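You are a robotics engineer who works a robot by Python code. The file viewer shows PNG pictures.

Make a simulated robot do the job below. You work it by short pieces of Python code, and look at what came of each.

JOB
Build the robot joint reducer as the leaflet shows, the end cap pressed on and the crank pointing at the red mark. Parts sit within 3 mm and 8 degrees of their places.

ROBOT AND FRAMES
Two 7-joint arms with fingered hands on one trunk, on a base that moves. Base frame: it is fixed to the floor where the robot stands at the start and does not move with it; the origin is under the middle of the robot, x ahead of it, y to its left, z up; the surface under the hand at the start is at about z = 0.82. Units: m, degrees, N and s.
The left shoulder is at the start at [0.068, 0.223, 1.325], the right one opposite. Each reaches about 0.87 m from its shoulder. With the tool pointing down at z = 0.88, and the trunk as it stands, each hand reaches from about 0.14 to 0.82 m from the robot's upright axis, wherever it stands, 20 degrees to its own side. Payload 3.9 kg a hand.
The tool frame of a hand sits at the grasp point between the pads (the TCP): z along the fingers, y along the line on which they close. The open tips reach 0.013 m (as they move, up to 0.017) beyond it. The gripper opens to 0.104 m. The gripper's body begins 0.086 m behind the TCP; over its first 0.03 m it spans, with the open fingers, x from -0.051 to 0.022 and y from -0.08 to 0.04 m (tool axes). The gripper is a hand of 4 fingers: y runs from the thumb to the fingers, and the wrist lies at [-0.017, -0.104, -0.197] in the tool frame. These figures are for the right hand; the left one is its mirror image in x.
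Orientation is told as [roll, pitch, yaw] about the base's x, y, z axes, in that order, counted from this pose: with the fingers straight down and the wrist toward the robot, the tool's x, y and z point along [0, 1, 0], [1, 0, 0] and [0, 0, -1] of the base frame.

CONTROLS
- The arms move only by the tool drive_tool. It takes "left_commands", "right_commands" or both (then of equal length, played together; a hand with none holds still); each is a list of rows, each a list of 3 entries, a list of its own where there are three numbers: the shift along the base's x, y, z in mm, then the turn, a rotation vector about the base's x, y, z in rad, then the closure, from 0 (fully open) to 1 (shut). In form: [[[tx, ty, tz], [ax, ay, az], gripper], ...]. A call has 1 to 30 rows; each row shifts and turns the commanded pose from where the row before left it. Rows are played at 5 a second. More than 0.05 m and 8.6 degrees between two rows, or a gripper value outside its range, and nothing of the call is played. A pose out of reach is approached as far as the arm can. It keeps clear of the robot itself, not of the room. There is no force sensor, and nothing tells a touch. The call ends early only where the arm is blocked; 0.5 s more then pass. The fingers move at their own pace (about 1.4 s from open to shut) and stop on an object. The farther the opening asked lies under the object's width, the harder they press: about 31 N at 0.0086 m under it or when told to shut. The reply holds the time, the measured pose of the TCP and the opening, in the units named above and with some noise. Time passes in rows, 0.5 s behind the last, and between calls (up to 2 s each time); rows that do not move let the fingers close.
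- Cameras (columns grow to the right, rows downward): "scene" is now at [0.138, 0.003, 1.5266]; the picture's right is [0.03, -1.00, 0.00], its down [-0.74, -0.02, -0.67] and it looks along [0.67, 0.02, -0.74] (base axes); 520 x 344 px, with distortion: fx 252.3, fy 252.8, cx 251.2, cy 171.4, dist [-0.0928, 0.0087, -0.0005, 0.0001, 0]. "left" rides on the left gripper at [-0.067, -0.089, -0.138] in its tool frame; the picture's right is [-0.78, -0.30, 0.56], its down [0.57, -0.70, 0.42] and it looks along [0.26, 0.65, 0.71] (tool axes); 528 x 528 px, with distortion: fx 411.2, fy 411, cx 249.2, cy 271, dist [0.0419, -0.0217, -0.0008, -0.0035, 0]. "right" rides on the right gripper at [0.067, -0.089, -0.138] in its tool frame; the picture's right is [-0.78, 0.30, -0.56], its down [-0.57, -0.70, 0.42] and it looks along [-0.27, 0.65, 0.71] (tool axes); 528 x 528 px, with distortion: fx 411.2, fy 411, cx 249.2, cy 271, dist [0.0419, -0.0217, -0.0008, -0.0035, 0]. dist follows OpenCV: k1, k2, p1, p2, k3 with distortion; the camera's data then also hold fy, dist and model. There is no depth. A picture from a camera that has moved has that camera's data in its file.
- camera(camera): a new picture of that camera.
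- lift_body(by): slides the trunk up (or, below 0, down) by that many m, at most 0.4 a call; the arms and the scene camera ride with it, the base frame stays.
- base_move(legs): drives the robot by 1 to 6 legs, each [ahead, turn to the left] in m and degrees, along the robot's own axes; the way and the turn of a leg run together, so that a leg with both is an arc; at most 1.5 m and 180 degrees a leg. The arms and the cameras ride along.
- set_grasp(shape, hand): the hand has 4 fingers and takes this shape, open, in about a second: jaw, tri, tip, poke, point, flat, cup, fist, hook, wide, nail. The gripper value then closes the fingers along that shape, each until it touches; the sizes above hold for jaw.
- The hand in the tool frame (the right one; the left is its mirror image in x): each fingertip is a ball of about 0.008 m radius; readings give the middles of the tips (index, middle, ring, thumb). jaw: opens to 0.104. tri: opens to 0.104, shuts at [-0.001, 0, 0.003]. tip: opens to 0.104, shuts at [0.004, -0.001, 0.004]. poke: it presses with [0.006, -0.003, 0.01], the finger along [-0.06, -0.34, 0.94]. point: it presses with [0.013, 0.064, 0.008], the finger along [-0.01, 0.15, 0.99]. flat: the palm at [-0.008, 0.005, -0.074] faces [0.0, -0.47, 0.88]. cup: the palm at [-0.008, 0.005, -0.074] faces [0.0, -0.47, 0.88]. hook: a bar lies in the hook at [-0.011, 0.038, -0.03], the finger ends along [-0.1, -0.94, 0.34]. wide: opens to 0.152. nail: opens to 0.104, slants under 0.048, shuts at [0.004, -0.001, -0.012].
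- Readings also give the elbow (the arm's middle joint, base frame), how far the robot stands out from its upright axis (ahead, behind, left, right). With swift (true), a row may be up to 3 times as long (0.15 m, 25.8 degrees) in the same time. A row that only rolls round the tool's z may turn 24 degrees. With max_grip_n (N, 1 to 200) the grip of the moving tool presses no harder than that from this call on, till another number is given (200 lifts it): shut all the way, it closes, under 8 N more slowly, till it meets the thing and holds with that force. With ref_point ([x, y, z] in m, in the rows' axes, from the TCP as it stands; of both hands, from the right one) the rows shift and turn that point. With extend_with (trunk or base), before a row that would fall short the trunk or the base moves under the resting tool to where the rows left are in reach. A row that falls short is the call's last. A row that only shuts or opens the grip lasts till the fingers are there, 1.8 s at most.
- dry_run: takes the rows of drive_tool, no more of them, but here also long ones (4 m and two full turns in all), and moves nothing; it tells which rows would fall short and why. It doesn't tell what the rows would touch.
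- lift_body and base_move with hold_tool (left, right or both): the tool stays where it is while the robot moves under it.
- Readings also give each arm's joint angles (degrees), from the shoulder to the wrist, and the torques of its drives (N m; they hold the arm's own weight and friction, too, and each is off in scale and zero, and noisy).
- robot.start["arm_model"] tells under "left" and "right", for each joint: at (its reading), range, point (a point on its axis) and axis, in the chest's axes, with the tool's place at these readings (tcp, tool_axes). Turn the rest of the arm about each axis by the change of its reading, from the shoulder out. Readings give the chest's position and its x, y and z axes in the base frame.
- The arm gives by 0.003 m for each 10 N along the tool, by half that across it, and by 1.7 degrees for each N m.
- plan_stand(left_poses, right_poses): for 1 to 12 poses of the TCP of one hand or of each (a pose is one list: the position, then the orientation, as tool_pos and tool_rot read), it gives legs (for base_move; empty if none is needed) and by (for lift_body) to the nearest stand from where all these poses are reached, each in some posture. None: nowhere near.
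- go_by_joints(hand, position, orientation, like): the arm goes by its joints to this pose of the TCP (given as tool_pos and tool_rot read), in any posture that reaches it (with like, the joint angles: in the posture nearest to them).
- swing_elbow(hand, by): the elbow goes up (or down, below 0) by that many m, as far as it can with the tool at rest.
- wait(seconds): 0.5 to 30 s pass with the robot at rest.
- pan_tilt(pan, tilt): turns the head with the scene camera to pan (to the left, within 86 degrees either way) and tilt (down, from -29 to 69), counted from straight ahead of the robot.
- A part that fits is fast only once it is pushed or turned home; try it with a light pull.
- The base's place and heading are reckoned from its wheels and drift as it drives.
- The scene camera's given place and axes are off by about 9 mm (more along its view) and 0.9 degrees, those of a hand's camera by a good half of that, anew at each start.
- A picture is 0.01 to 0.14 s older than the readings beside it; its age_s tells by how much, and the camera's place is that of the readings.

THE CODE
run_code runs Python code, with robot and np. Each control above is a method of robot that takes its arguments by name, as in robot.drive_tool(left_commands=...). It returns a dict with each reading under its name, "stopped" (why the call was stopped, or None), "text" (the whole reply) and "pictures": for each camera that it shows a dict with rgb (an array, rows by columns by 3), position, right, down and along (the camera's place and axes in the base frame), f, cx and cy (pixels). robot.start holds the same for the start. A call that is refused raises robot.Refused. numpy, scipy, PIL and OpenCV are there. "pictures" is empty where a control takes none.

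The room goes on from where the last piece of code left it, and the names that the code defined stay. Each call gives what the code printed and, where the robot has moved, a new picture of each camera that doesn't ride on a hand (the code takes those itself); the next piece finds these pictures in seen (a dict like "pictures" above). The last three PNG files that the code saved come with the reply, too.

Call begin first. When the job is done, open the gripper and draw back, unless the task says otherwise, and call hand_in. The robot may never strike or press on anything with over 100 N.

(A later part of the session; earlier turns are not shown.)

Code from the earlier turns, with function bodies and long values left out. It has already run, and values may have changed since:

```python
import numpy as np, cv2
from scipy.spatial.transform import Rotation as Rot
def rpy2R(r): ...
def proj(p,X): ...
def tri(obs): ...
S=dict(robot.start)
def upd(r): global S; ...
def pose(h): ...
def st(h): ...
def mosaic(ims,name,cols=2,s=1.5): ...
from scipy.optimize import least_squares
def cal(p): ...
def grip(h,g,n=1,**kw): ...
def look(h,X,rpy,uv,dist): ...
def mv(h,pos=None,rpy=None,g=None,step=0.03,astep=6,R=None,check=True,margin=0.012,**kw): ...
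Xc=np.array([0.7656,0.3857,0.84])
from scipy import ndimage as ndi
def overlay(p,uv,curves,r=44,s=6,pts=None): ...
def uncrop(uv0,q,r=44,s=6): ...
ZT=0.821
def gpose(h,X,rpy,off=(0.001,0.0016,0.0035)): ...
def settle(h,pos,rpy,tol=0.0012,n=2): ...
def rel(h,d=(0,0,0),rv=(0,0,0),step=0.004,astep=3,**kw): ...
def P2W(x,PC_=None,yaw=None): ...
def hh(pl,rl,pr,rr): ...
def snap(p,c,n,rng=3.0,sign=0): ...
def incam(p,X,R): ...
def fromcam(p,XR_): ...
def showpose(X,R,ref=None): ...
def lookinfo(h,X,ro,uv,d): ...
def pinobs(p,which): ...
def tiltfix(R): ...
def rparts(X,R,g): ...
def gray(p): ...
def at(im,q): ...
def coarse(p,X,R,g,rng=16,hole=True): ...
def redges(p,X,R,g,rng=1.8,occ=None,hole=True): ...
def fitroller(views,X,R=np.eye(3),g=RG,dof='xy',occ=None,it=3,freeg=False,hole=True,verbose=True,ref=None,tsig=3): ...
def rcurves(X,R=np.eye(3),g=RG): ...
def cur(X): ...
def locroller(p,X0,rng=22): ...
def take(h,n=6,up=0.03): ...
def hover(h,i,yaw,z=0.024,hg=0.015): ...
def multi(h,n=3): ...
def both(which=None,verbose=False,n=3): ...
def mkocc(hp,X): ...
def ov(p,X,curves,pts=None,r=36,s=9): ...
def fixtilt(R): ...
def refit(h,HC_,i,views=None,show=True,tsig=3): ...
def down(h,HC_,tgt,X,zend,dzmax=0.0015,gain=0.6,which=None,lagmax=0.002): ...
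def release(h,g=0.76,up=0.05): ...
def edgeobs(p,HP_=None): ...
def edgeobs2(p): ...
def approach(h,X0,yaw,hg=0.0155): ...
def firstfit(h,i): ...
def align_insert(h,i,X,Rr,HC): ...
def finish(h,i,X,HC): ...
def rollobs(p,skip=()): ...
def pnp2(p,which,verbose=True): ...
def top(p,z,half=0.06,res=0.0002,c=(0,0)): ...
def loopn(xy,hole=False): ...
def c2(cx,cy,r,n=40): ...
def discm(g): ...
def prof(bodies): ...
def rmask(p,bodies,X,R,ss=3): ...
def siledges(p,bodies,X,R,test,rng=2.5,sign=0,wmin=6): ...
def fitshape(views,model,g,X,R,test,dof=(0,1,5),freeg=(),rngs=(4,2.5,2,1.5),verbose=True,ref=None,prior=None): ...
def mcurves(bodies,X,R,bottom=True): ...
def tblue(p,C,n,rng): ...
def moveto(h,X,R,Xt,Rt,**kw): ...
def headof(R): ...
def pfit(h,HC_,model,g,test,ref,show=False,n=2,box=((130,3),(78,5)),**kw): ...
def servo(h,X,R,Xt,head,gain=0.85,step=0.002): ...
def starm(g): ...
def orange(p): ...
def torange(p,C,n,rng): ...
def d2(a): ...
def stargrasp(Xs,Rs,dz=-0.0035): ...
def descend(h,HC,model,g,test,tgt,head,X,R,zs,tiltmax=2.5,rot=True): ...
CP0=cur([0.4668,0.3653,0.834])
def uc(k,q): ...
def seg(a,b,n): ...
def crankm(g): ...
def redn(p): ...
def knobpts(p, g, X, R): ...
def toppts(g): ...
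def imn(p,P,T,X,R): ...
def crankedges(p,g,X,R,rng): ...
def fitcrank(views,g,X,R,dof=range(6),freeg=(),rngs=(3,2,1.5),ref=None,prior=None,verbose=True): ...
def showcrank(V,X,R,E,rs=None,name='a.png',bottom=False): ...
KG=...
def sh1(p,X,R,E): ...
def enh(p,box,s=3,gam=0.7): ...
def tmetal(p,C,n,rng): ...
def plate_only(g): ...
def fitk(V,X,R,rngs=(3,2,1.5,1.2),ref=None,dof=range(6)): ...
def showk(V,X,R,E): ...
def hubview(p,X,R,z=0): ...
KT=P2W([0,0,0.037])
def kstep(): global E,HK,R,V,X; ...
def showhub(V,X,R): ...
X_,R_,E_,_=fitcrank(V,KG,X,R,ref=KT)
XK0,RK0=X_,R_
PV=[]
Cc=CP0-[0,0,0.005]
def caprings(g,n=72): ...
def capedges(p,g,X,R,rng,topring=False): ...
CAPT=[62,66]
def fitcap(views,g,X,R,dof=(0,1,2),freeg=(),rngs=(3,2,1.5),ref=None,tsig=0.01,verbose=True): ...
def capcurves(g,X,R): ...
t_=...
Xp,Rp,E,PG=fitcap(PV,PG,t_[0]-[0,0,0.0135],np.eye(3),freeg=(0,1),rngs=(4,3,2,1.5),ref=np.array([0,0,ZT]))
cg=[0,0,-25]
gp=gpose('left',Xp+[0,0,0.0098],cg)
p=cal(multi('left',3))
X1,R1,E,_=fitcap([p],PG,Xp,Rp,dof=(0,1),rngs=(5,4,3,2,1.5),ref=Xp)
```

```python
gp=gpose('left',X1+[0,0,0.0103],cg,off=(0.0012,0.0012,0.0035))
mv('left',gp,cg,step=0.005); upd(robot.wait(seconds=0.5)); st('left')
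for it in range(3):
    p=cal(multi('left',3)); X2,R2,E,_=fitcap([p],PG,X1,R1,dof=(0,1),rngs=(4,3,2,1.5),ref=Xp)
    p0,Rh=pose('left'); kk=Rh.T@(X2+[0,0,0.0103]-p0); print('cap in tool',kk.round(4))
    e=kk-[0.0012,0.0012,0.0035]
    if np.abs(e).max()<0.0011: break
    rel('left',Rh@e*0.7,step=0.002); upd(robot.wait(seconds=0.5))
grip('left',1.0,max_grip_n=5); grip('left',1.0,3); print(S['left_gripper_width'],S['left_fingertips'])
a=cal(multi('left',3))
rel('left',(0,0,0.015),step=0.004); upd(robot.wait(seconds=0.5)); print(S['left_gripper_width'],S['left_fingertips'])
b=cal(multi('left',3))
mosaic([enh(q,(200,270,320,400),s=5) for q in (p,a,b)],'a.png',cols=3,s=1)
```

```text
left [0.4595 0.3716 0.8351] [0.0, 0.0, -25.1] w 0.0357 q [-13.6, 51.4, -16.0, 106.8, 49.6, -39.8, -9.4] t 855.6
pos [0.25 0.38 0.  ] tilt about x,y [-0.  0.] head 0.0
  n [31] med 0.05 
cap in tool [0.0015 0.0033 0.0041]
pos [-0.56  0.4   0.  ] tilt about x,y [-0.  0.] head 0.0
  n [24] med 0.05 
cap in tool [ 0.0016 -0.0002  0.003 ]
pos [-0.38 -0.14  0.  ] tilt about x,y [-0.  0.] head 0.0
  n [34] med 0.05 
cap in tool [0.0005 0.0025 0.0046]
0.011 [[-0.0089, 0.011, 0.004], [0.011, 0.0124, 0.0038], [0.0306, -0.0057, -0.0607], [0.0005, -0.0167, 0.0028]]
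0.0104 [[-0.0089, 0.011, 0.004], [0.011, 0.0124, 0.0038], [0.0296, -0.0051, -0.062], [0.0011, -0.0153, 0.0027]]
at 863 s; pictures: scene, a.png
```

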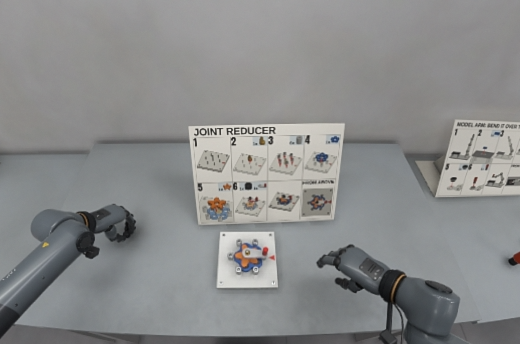

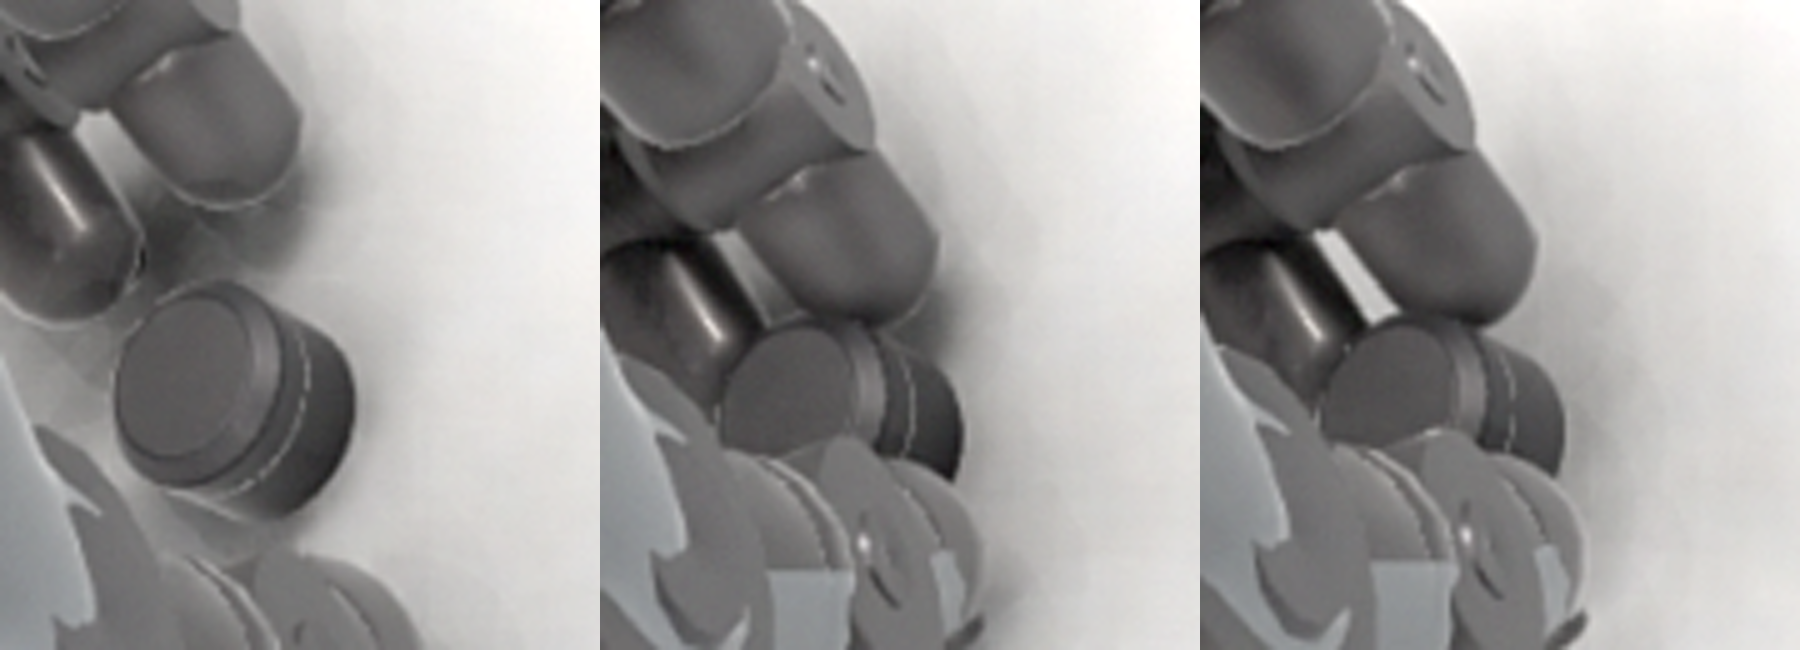

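```python
X3,R3,E3,_=fitcap([a],PG,X2+Rh@[0,-0.002,0],np.eye(3),dof=(0,1),rngs=(5,4,3,2,1.5),ref=Xp); HP=incam(a,X3,R3)
p0,Rh=pose('left'); X4,R4=fromcam(b,HP); print('cap bottom in tool',(Rh.T@(X4-p0)).round(4))
PT=P2W([0,0,0.037])
rel('left',(0,0,0.09),step=0.015)
mv('left',[0.42,0.18,0.95],[0,0,-40],step=0.02,astep=3)
cy=[0,0,-45]; pl=PT+[0,0,0.045]-rpy2R(cy)@(Rh.T@(X4-p0)); print(pl,hh(pl,cy,*[S['right_tool_pos'],S['right_tool_rot']]))
mv('left',pl,cy,step=0.015,astep=3); rel('left',(0,0,-0.022),step=0.005); st('left')
V=both(n=4,verbose=True); X,R=fromcam(V[0],HP); showpose(X,R,PT)
def showcap(V,X,R,E,name='a.png'):
    pin=[P2W(np.c_[c2(0,0,0.002),np.full(40,0.0468)])]
    mosaic([ov(p,X+[0,0,0.003],capcurves(PG,X,R)+pin,pts=e,r=r,s=s) for p,e,(r,s) in zip(V,E,[(48,9),(27,16)])]+[ov(p,X+[0,0,0.003],[],r=r,s=s) for p,(r,s) in zip(V,[(48,9),(27,16)])],name,s=0.85)
showcap(V,X,R,[None,None]); mosaic(V,'b.png',s=1.5)
```

```text
pos [-2.19  0.71  0.  ] tilt about x,y [-0.  0.] head 0.0
  n [0] med 0.0 
cap bottom in tool [ 0.0007 -0.0009  0.0139]
[0.40572564 0.01510576 0.93276369] 0.094
left [0.4078 0.0139 0.911 ] [0.2, 0.0, -44.9] w 0.0109 q [4.1, 28.9, -52.7, 122.6, 10.7, -64.7, 16.1] t 871.1
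left ['SFL', 'SFR', 'SNR', 'T'] [] [] [1, 3, 3, 3] []
right ['SFR', 'SNR', 'T'] [] [] [0, 0, 1] []
pos [ 1.84 -0.67 22.45] tilt about x,y [ 0.  -0.1] head -19.8
at 872 s; pictures: scene, a.png, b.png
```

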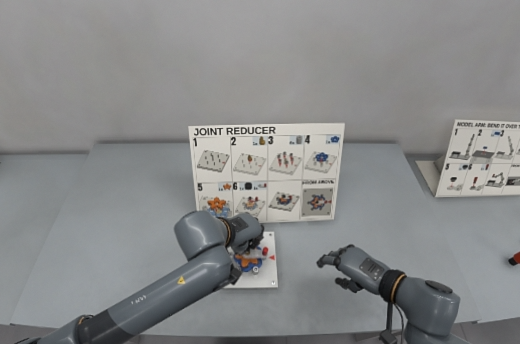

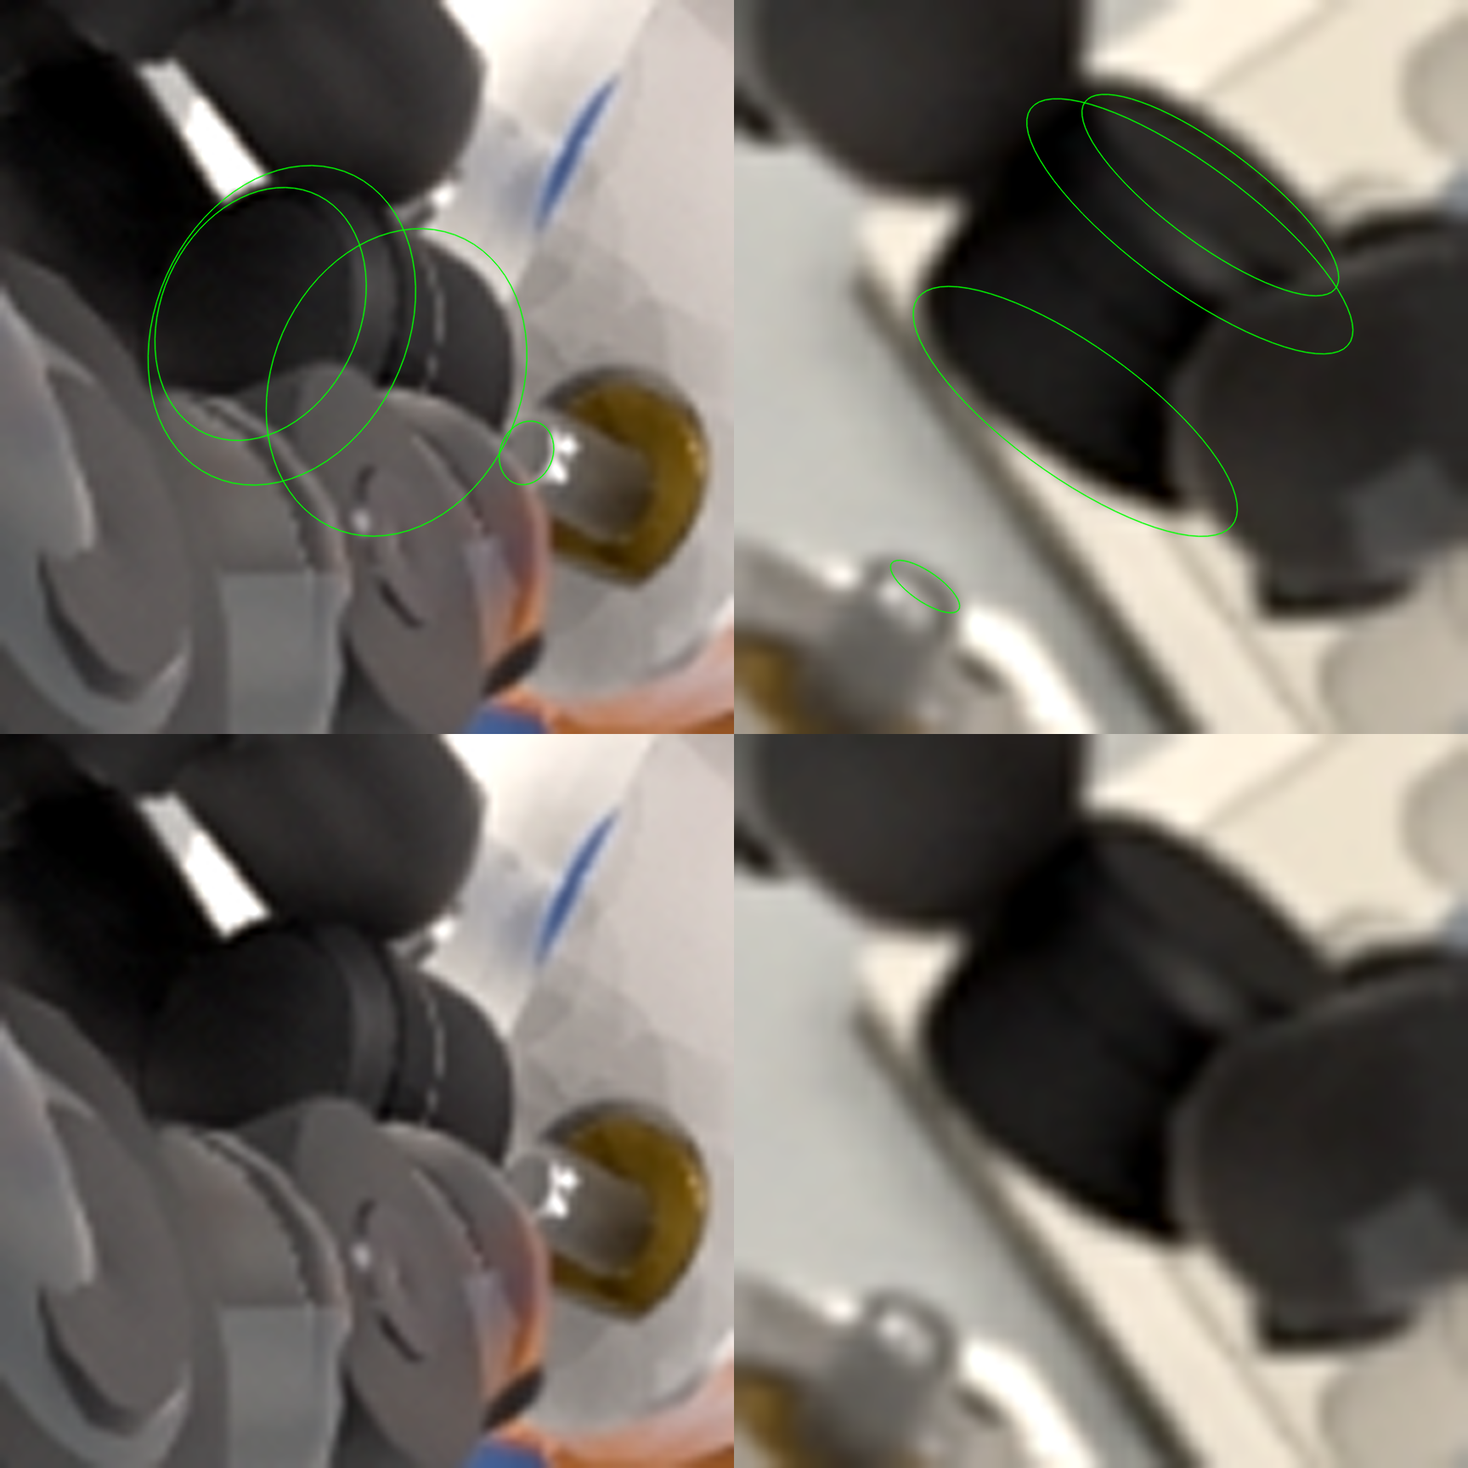

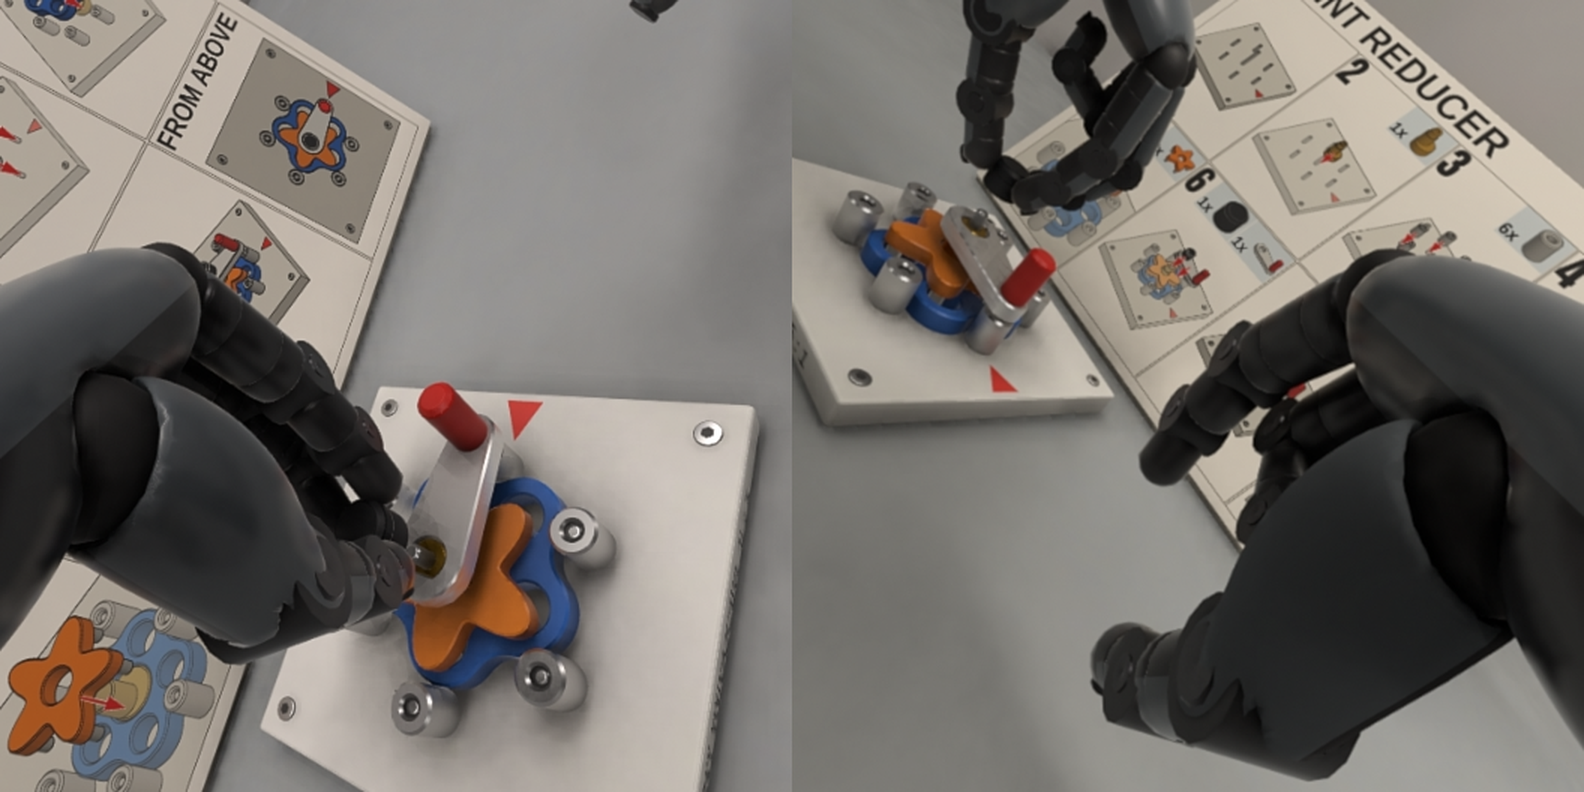

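```python
CAPT=[62,85]
Xa,Ra,E,_=fitcap(V,PG,X+[0,0.0005,0.0008],R,dof=(0,1,2),rngs=(3,2,1.5,1.2),ref=PT)
Xb,Rb,E,_=fitcap(V,PG,Xa,Ra,dof=(0,1,2,3,4),rngs=(2,1.5,1.2),ref=PT)
showcap(V,Xb,Rb,E)
```

```text
pos [ 2.09  0.35 23.03] tilt about x,y [ 0.  -0.1] head -19.8
  n [20, 46] med 0.08 
pos [ 2.14  0.34 23.02] tilt about x,y [-0.  -0.8] head -19.8
  n [20, 46] med 0.08
at 872 s; pictures: a.png
```

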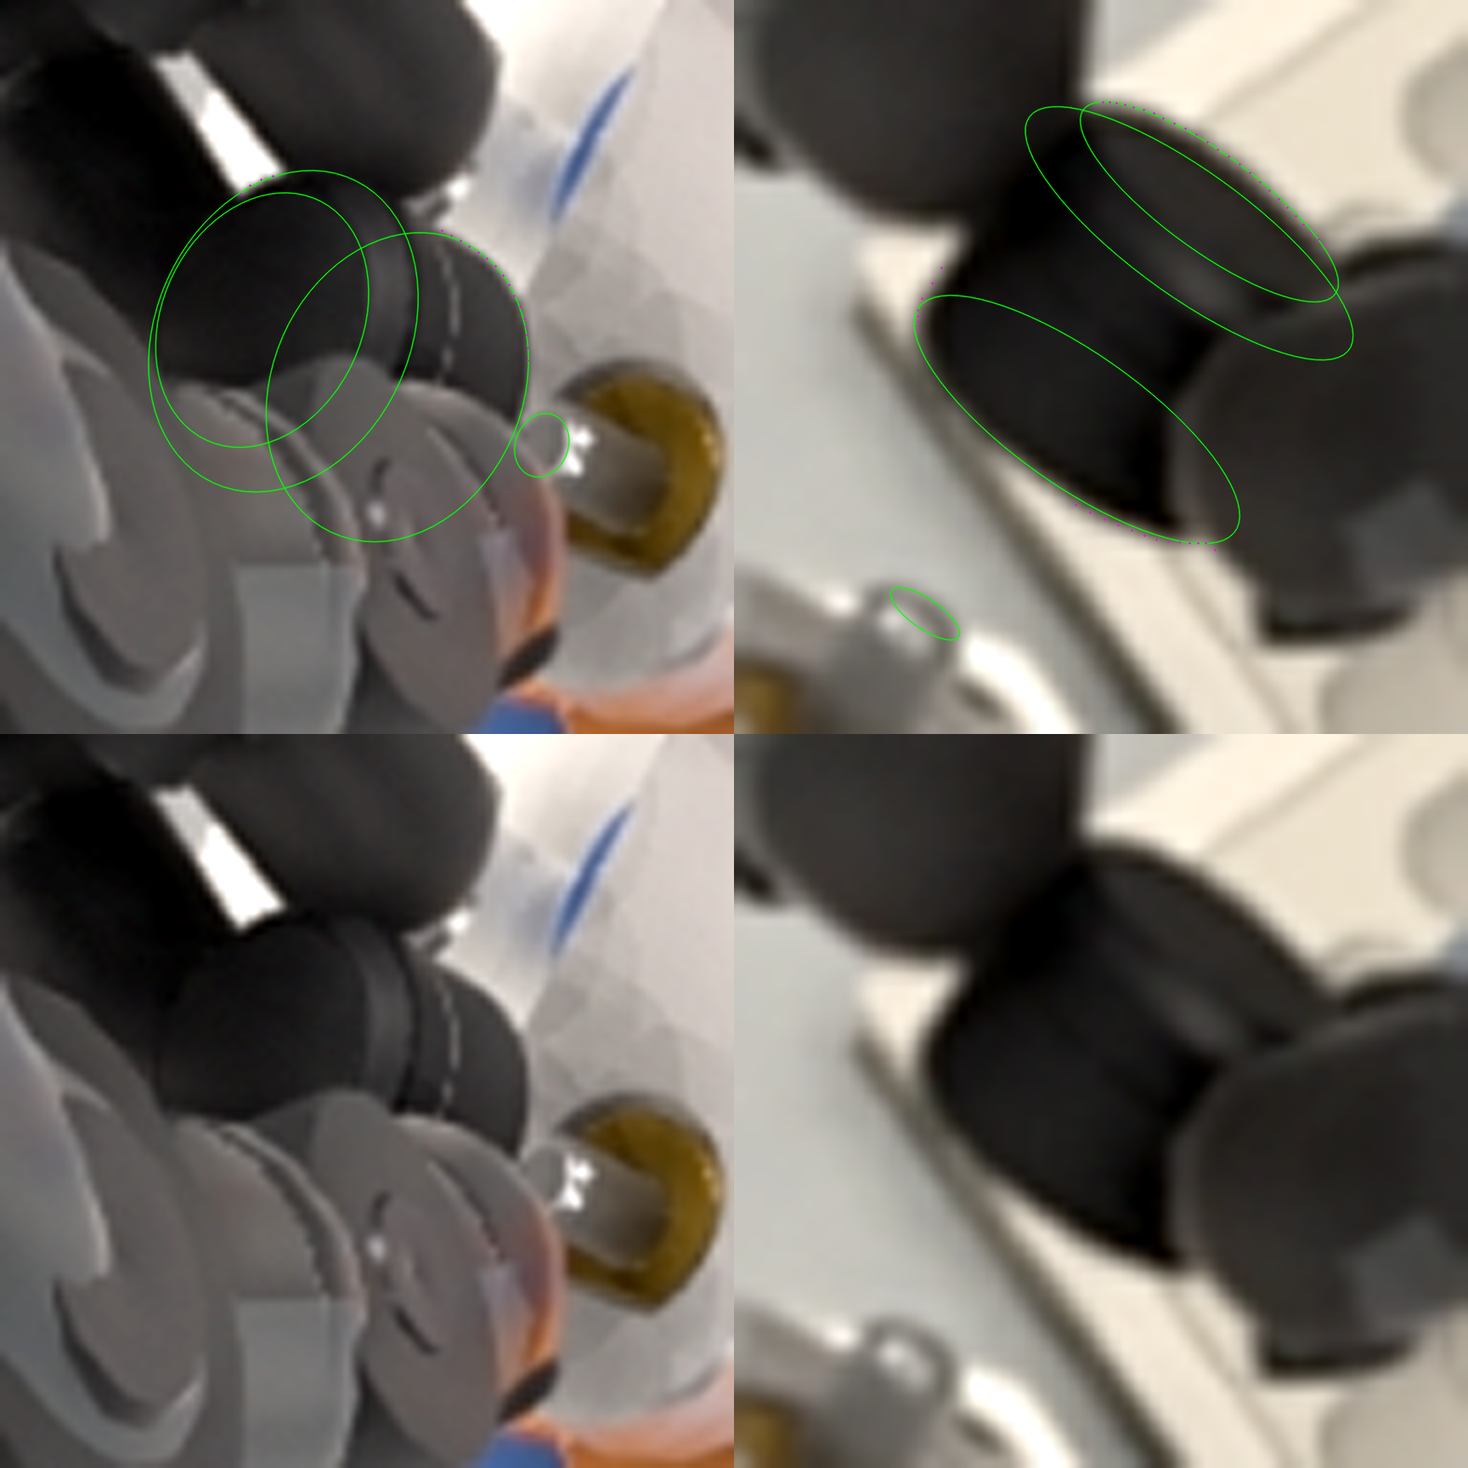

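```python
X,R=Xa,Ra; HP=incam(V[0],X,R)
def cstep(dof=(0,1,2,3,4)):
    global X,R,HP,V,E
    V=both(n=4); X,R=fromcam(V[0],HP); print('pred',((X-PT)*1000).round(1),end=' '); X,R,E,_=fitcap(V,PG,X,R,dof=dof,rngs=(2,1.5,1.2),ref=PT,tsig=0.0005); showcap(V,X,R,E)
for z in (0.016,0.0125,0.0115):
    e=X-PT
    if z==0.0115 and np.abs(e[:2]).max()<0.0004: break
    rel('left',(-0.8*e[0],-0.8*e[1],z-e[2]),step=0.002); cstep()
st('left')
```

```text
pred [ 0.9  0.8 17.4] pos [ 1.07  0.85 17.14] tilt about x,y [0.8 0.4] head -19.8
  n [13, 58] med 0.06 
pred [-0.2 -0.3 12.8] pos [-0.   -0.27 12.54] tilt about x,y [-0.2  0.8] head -19.9
  n [3, 52] med 0.11 
left [0.4042 0.0137 0.9008] [0.2, 0.0, -44.9] w 0.0109 q [3.4, 28.8, -53.2, 121.4, 9.8, -63.0, 16.1] t 874.4
at 874 s; pictures: scene, a.png
```

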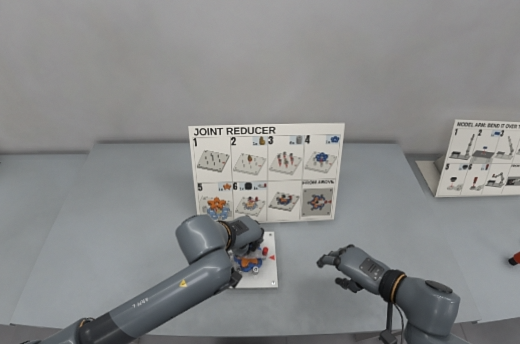

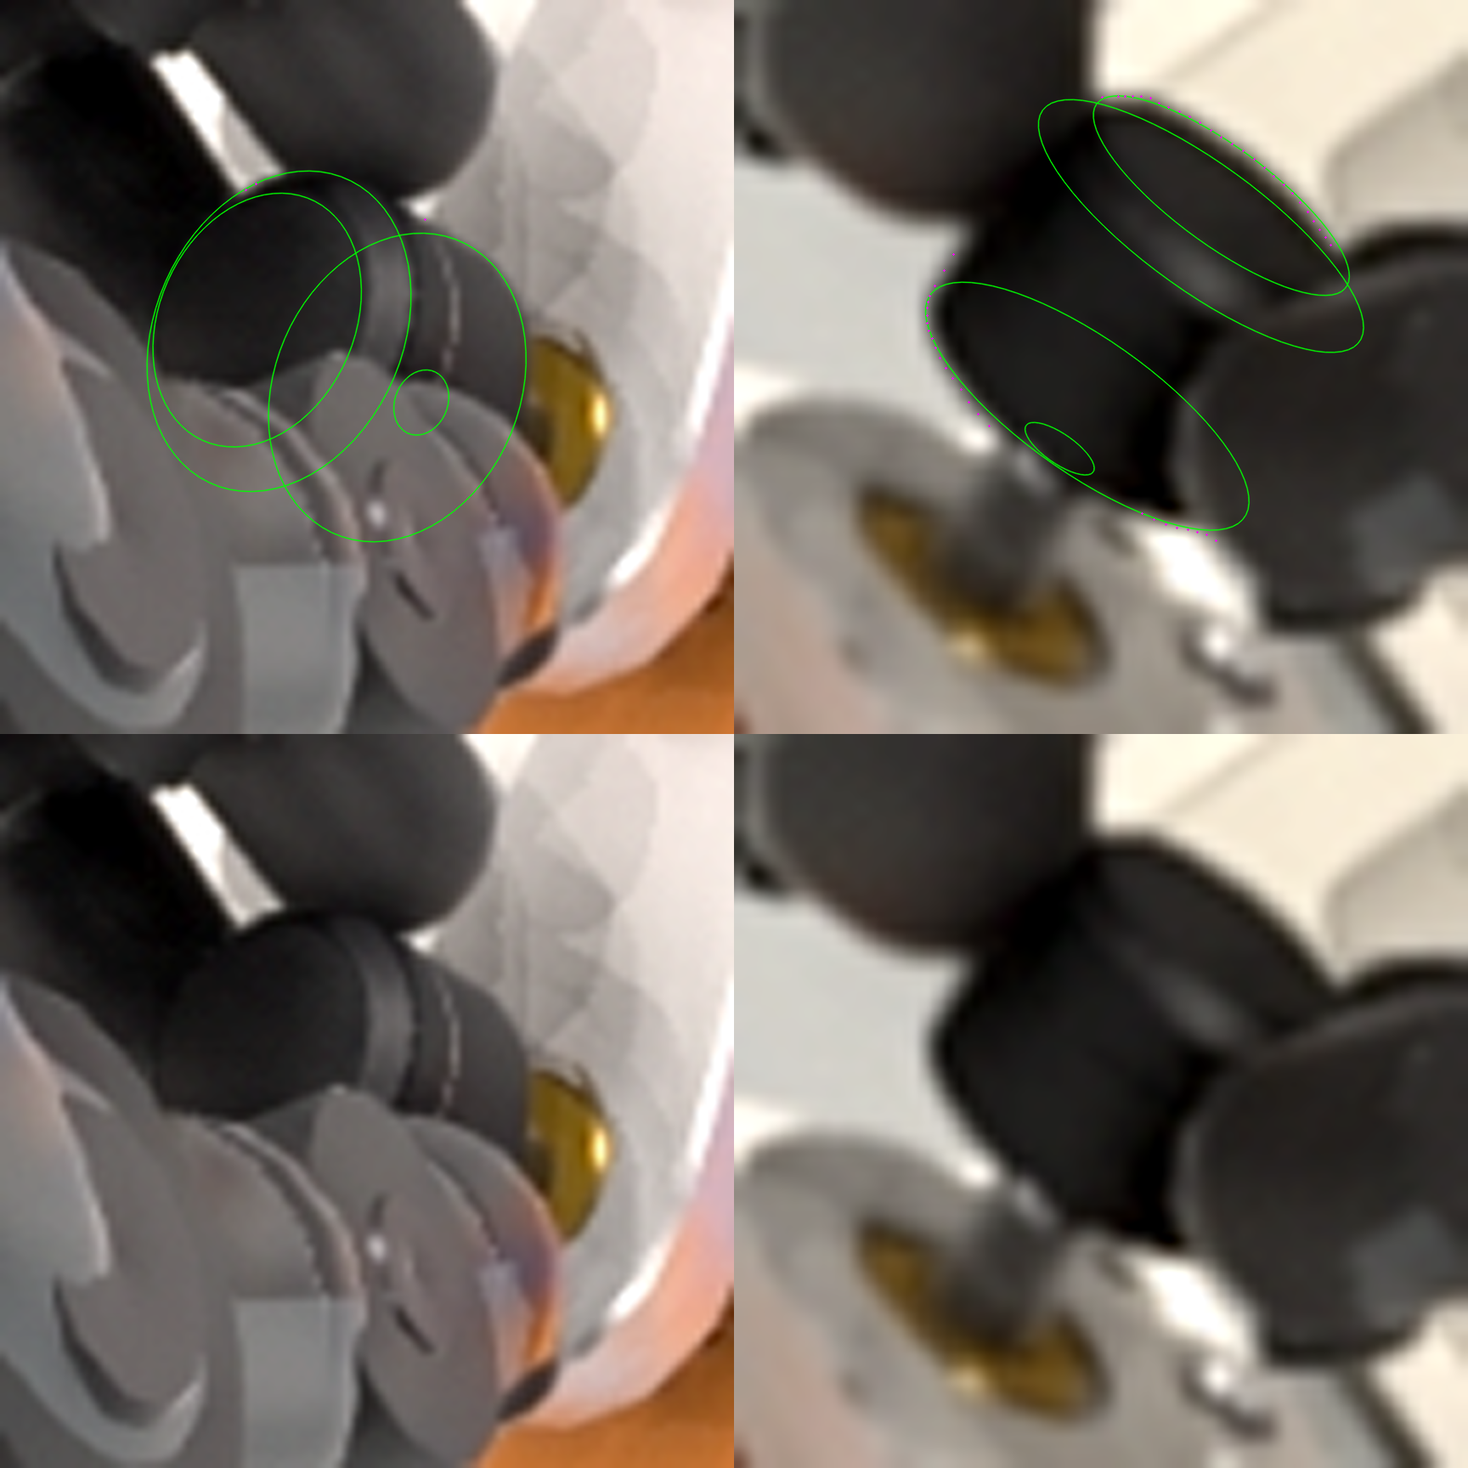

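```python
CAPT=[75,85]
for z in (0.011,0.0095,0.008,0.0065):
    Xq,_=fromcam(V[0],HP); e=(X+Xq)/2-PT; rel('left',(-0.45*e[0],-0.45*e[1],max(z-e[2],-0.0017)),step=0.002); cstep()
    if X[2]-PT[2]-z>0.0012 or np.abs(tiltfix(R)).max()>3: print('halt'); break
st('left'); print(S['left_fingertips'])
```

```text
pred [ 0.  -0.4 10.8] pos [ 0.11 -0.37 10.64] tilt about x,y [-0.2  1.2] head -19.9
  n [2, 46] med 0.05 
pred [-0.  -0.5  9.6] pos [ 0.02 -0.46  9.53] tilt about x,y [0.2 0.6] head -19.8
  n [2, 39] med 0.06 
pred [ 0.1 -0.2  8. ] pos [0.45 0.03 7.8 ] tilt about x,y [0.1 0.1] head -19.8
  n [1, 34] med 0.05 
pred [-0.8 -0.4  6. ] pos [3.58 5.02 3.25] tilt about x,y [-0.5 -0.2] head -19.8
  n [0, 32] med 0.07 
left [0.4045 0.0134 0.8935] [0.2, 0.0, -44.9] w 0.0109 q [3.0, 28.7, -53.5, 120.4, 9.3, -62.0, 16.0] t 878.6
[[-0.0076, 0.0111, 0.0038], [0.011, 0.0124, 0.0038], [0.0296, -0.0051, -0.062], [0.0011, -0.0153, 0.0027]]
at 879 s; pictures: scene, a.png
```

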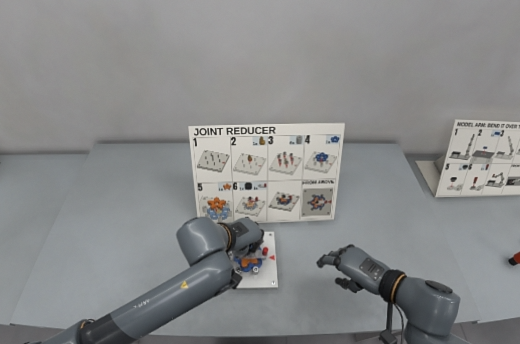

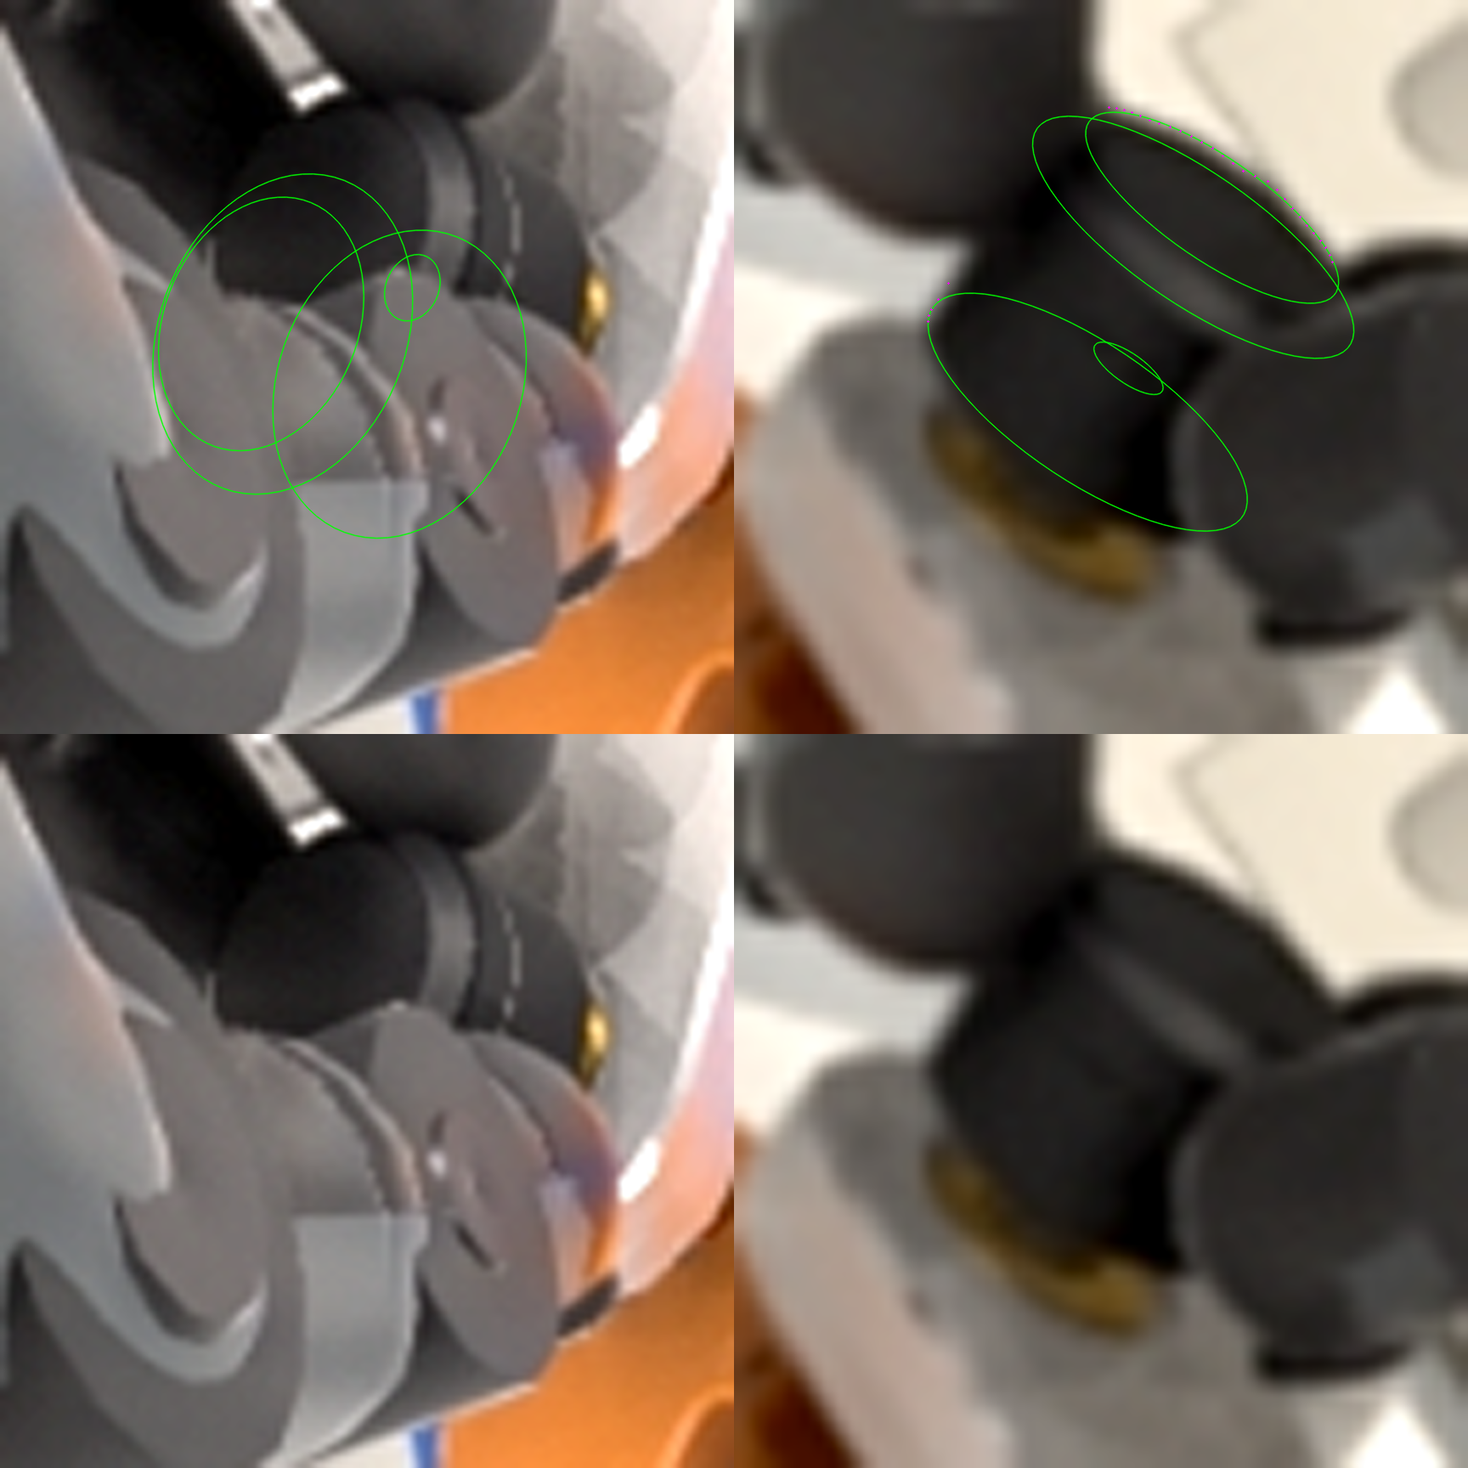

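```python
def cstep2():
    global X,R,V,E,Xq
    V=both(n=4); Xq,R=fromcam(V[0],HP); print('pred',((Xq-PT)*1000).round(1),end=' ')
    X,R,E,_=fitcap(V,PG,np.r_[PT[:2]+0.5*(Xq-PT)[:2],Xq[2]],R,dof=(2,),rngs=(3,2,1.5,1.2),ref=PT); showcap(V,X,R,E)
cstep2()
for k in range(4):
    e=Xq-PT; rel('left',(-0.4*e[0],-0.4*e[1],-0.0014),step=0.002); z0=X[2]; cstep2()
    if X[2]-Xq[2]>0.001 or X[2]-PT[2]<0.0015: print('halt'); break
st('left'); print(S['left_fingertips'])
```

```text
pred [-0.8 -0.3  5.9] pos [-0.38 -0.17  5.8 ] tilt about x,y [ 0.  -0.1] head -19.8
  n [0, 32] med 0.15 
pred [-0.5 -0.4  4.2] pos [-0.27 -0.19  4.  ] tilt about x,y [ 0.1 -0. ] head -19.8
  n [2, 24] med 0.1 
pred [-0.2  0.3  3. ] pos [-0.12  0.15  2.56] tilt about x,y [ 0.1 -0. ] head -19.8
  n [3, 19] med 0.05 
pred [-0.1 -0.   1.6] pos [-0.06 -0.02  1.46] tilt about x,y [ 0.1 -0.1] head -19.8
  n [3, 17] med 0.08 
halt
left [0.405  0.012  0.8886] [0.2, 0.0, -44.9] w 0.011 q [3.0, 28.7, -53.6, 119.7, 9.3, -61.3, 15.9] t 882.4
[[-0.0076, 0.0111, 0.0038], [0.011, 0.0124, 0.0038], [0.03, -0.0058, -0.0619], [-0.0002, -0.0171, 0.0036]]
at 882 s; pictures: scene, a.png
```

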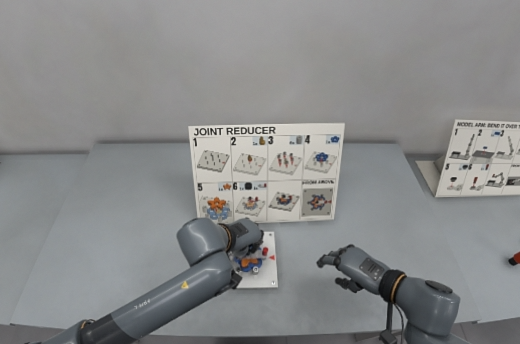

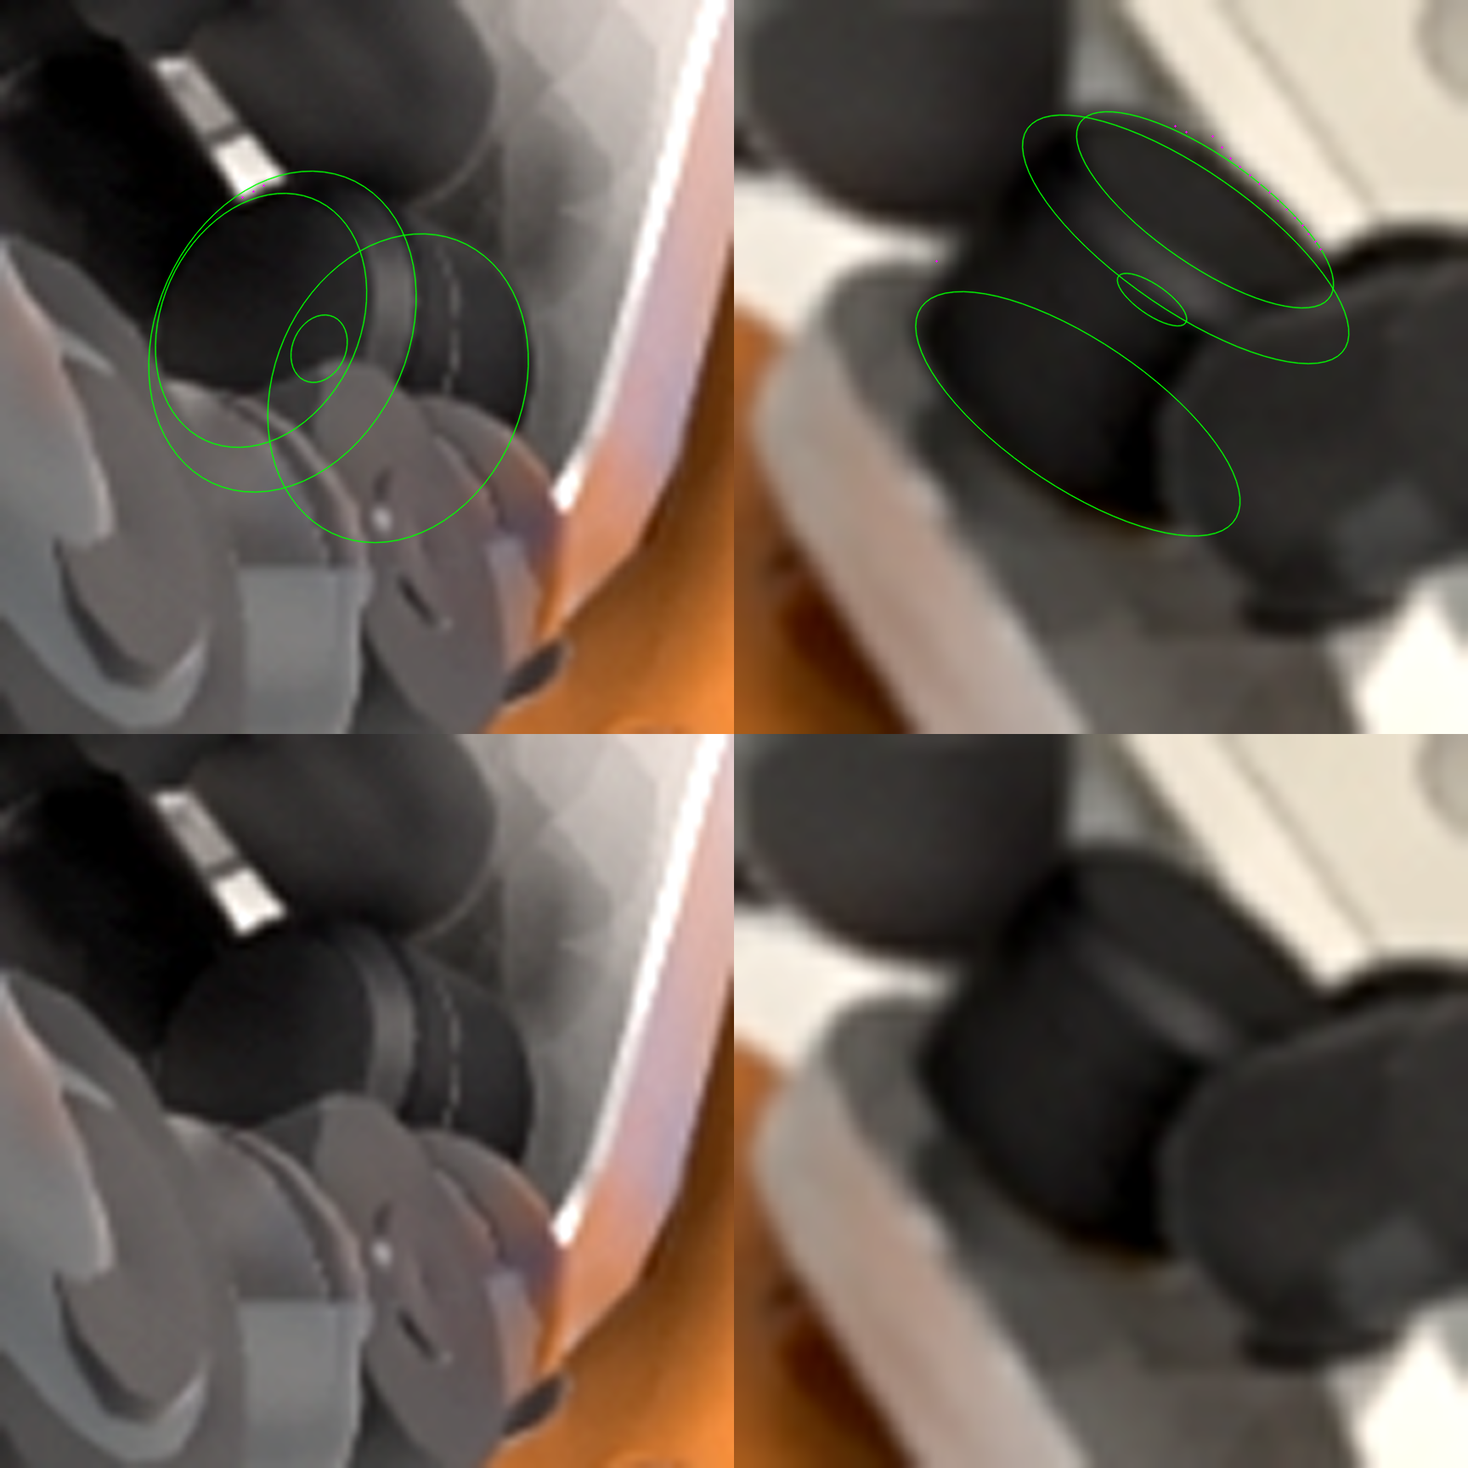

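```python
rel('left',(0,0,-0.0007),step=0.001)
grip('left',0.76,2); rel('left',(0,0,0.02),step=0.004); rel('left',(0,0,0.03),step=0.01)
LV=look('left',KT+[0,-0.012,0.008],[0,-8,-58],(365,270),0.235); print(LV); mv('left',LV,[0,-8,-58]); st('left')
def status(name='a.png'):
    global V,Xc,Rc_,XK,RK
    V=both(n=4)
    Xc,Rc_,E,_=fitcap(V,PG,PT+[0,0,0.001],np.eye(3),dof=(0,1,2,3,4),rngs=(3,2,1.5,1.2),ref=PT,tsig=0.002)
    XK,RK,E2,_=fitcrank(V,KG,XK,RK,ref=KT,rngs=(4,3,2,1.5))
    mosaic([overlay(p,proj(p,KT+[0,-0.016,0.006])[0],capcurves(PG,Xc,Rc_)+mcurves(crankm(KG),XK,RK),r=r,s=s,pts=np.r_[e,e2]) for p,e,e2,(r,s) in zip(V,E,E2,[(90,5),(50,9)])],name,s=1)
XK,RK=XK0,RK0; CAPT=[62,85]; status()
```

```text
[0.43422941 0.07016482 0.93338276]
left [0.4333 0.072  0.9355] [0.1, -7.9, -58.0] w 0.0247 q [4.7, 44.4, -42.4, 127.5, 37.6, -51.3, -4.0] t 887.5
pos [-0.22  0.51  1.37] tilt about x,y [0.6 0.6] head 0.0
  n [77, 59] med 0.07 
pos [-1.04 -0.56  0.81] tilt about x,y [4.2 1.3] head -88.7
  n [(52, 79), (64, 51)] med 0.29
at 888 s; pictures: scene, a.png
```

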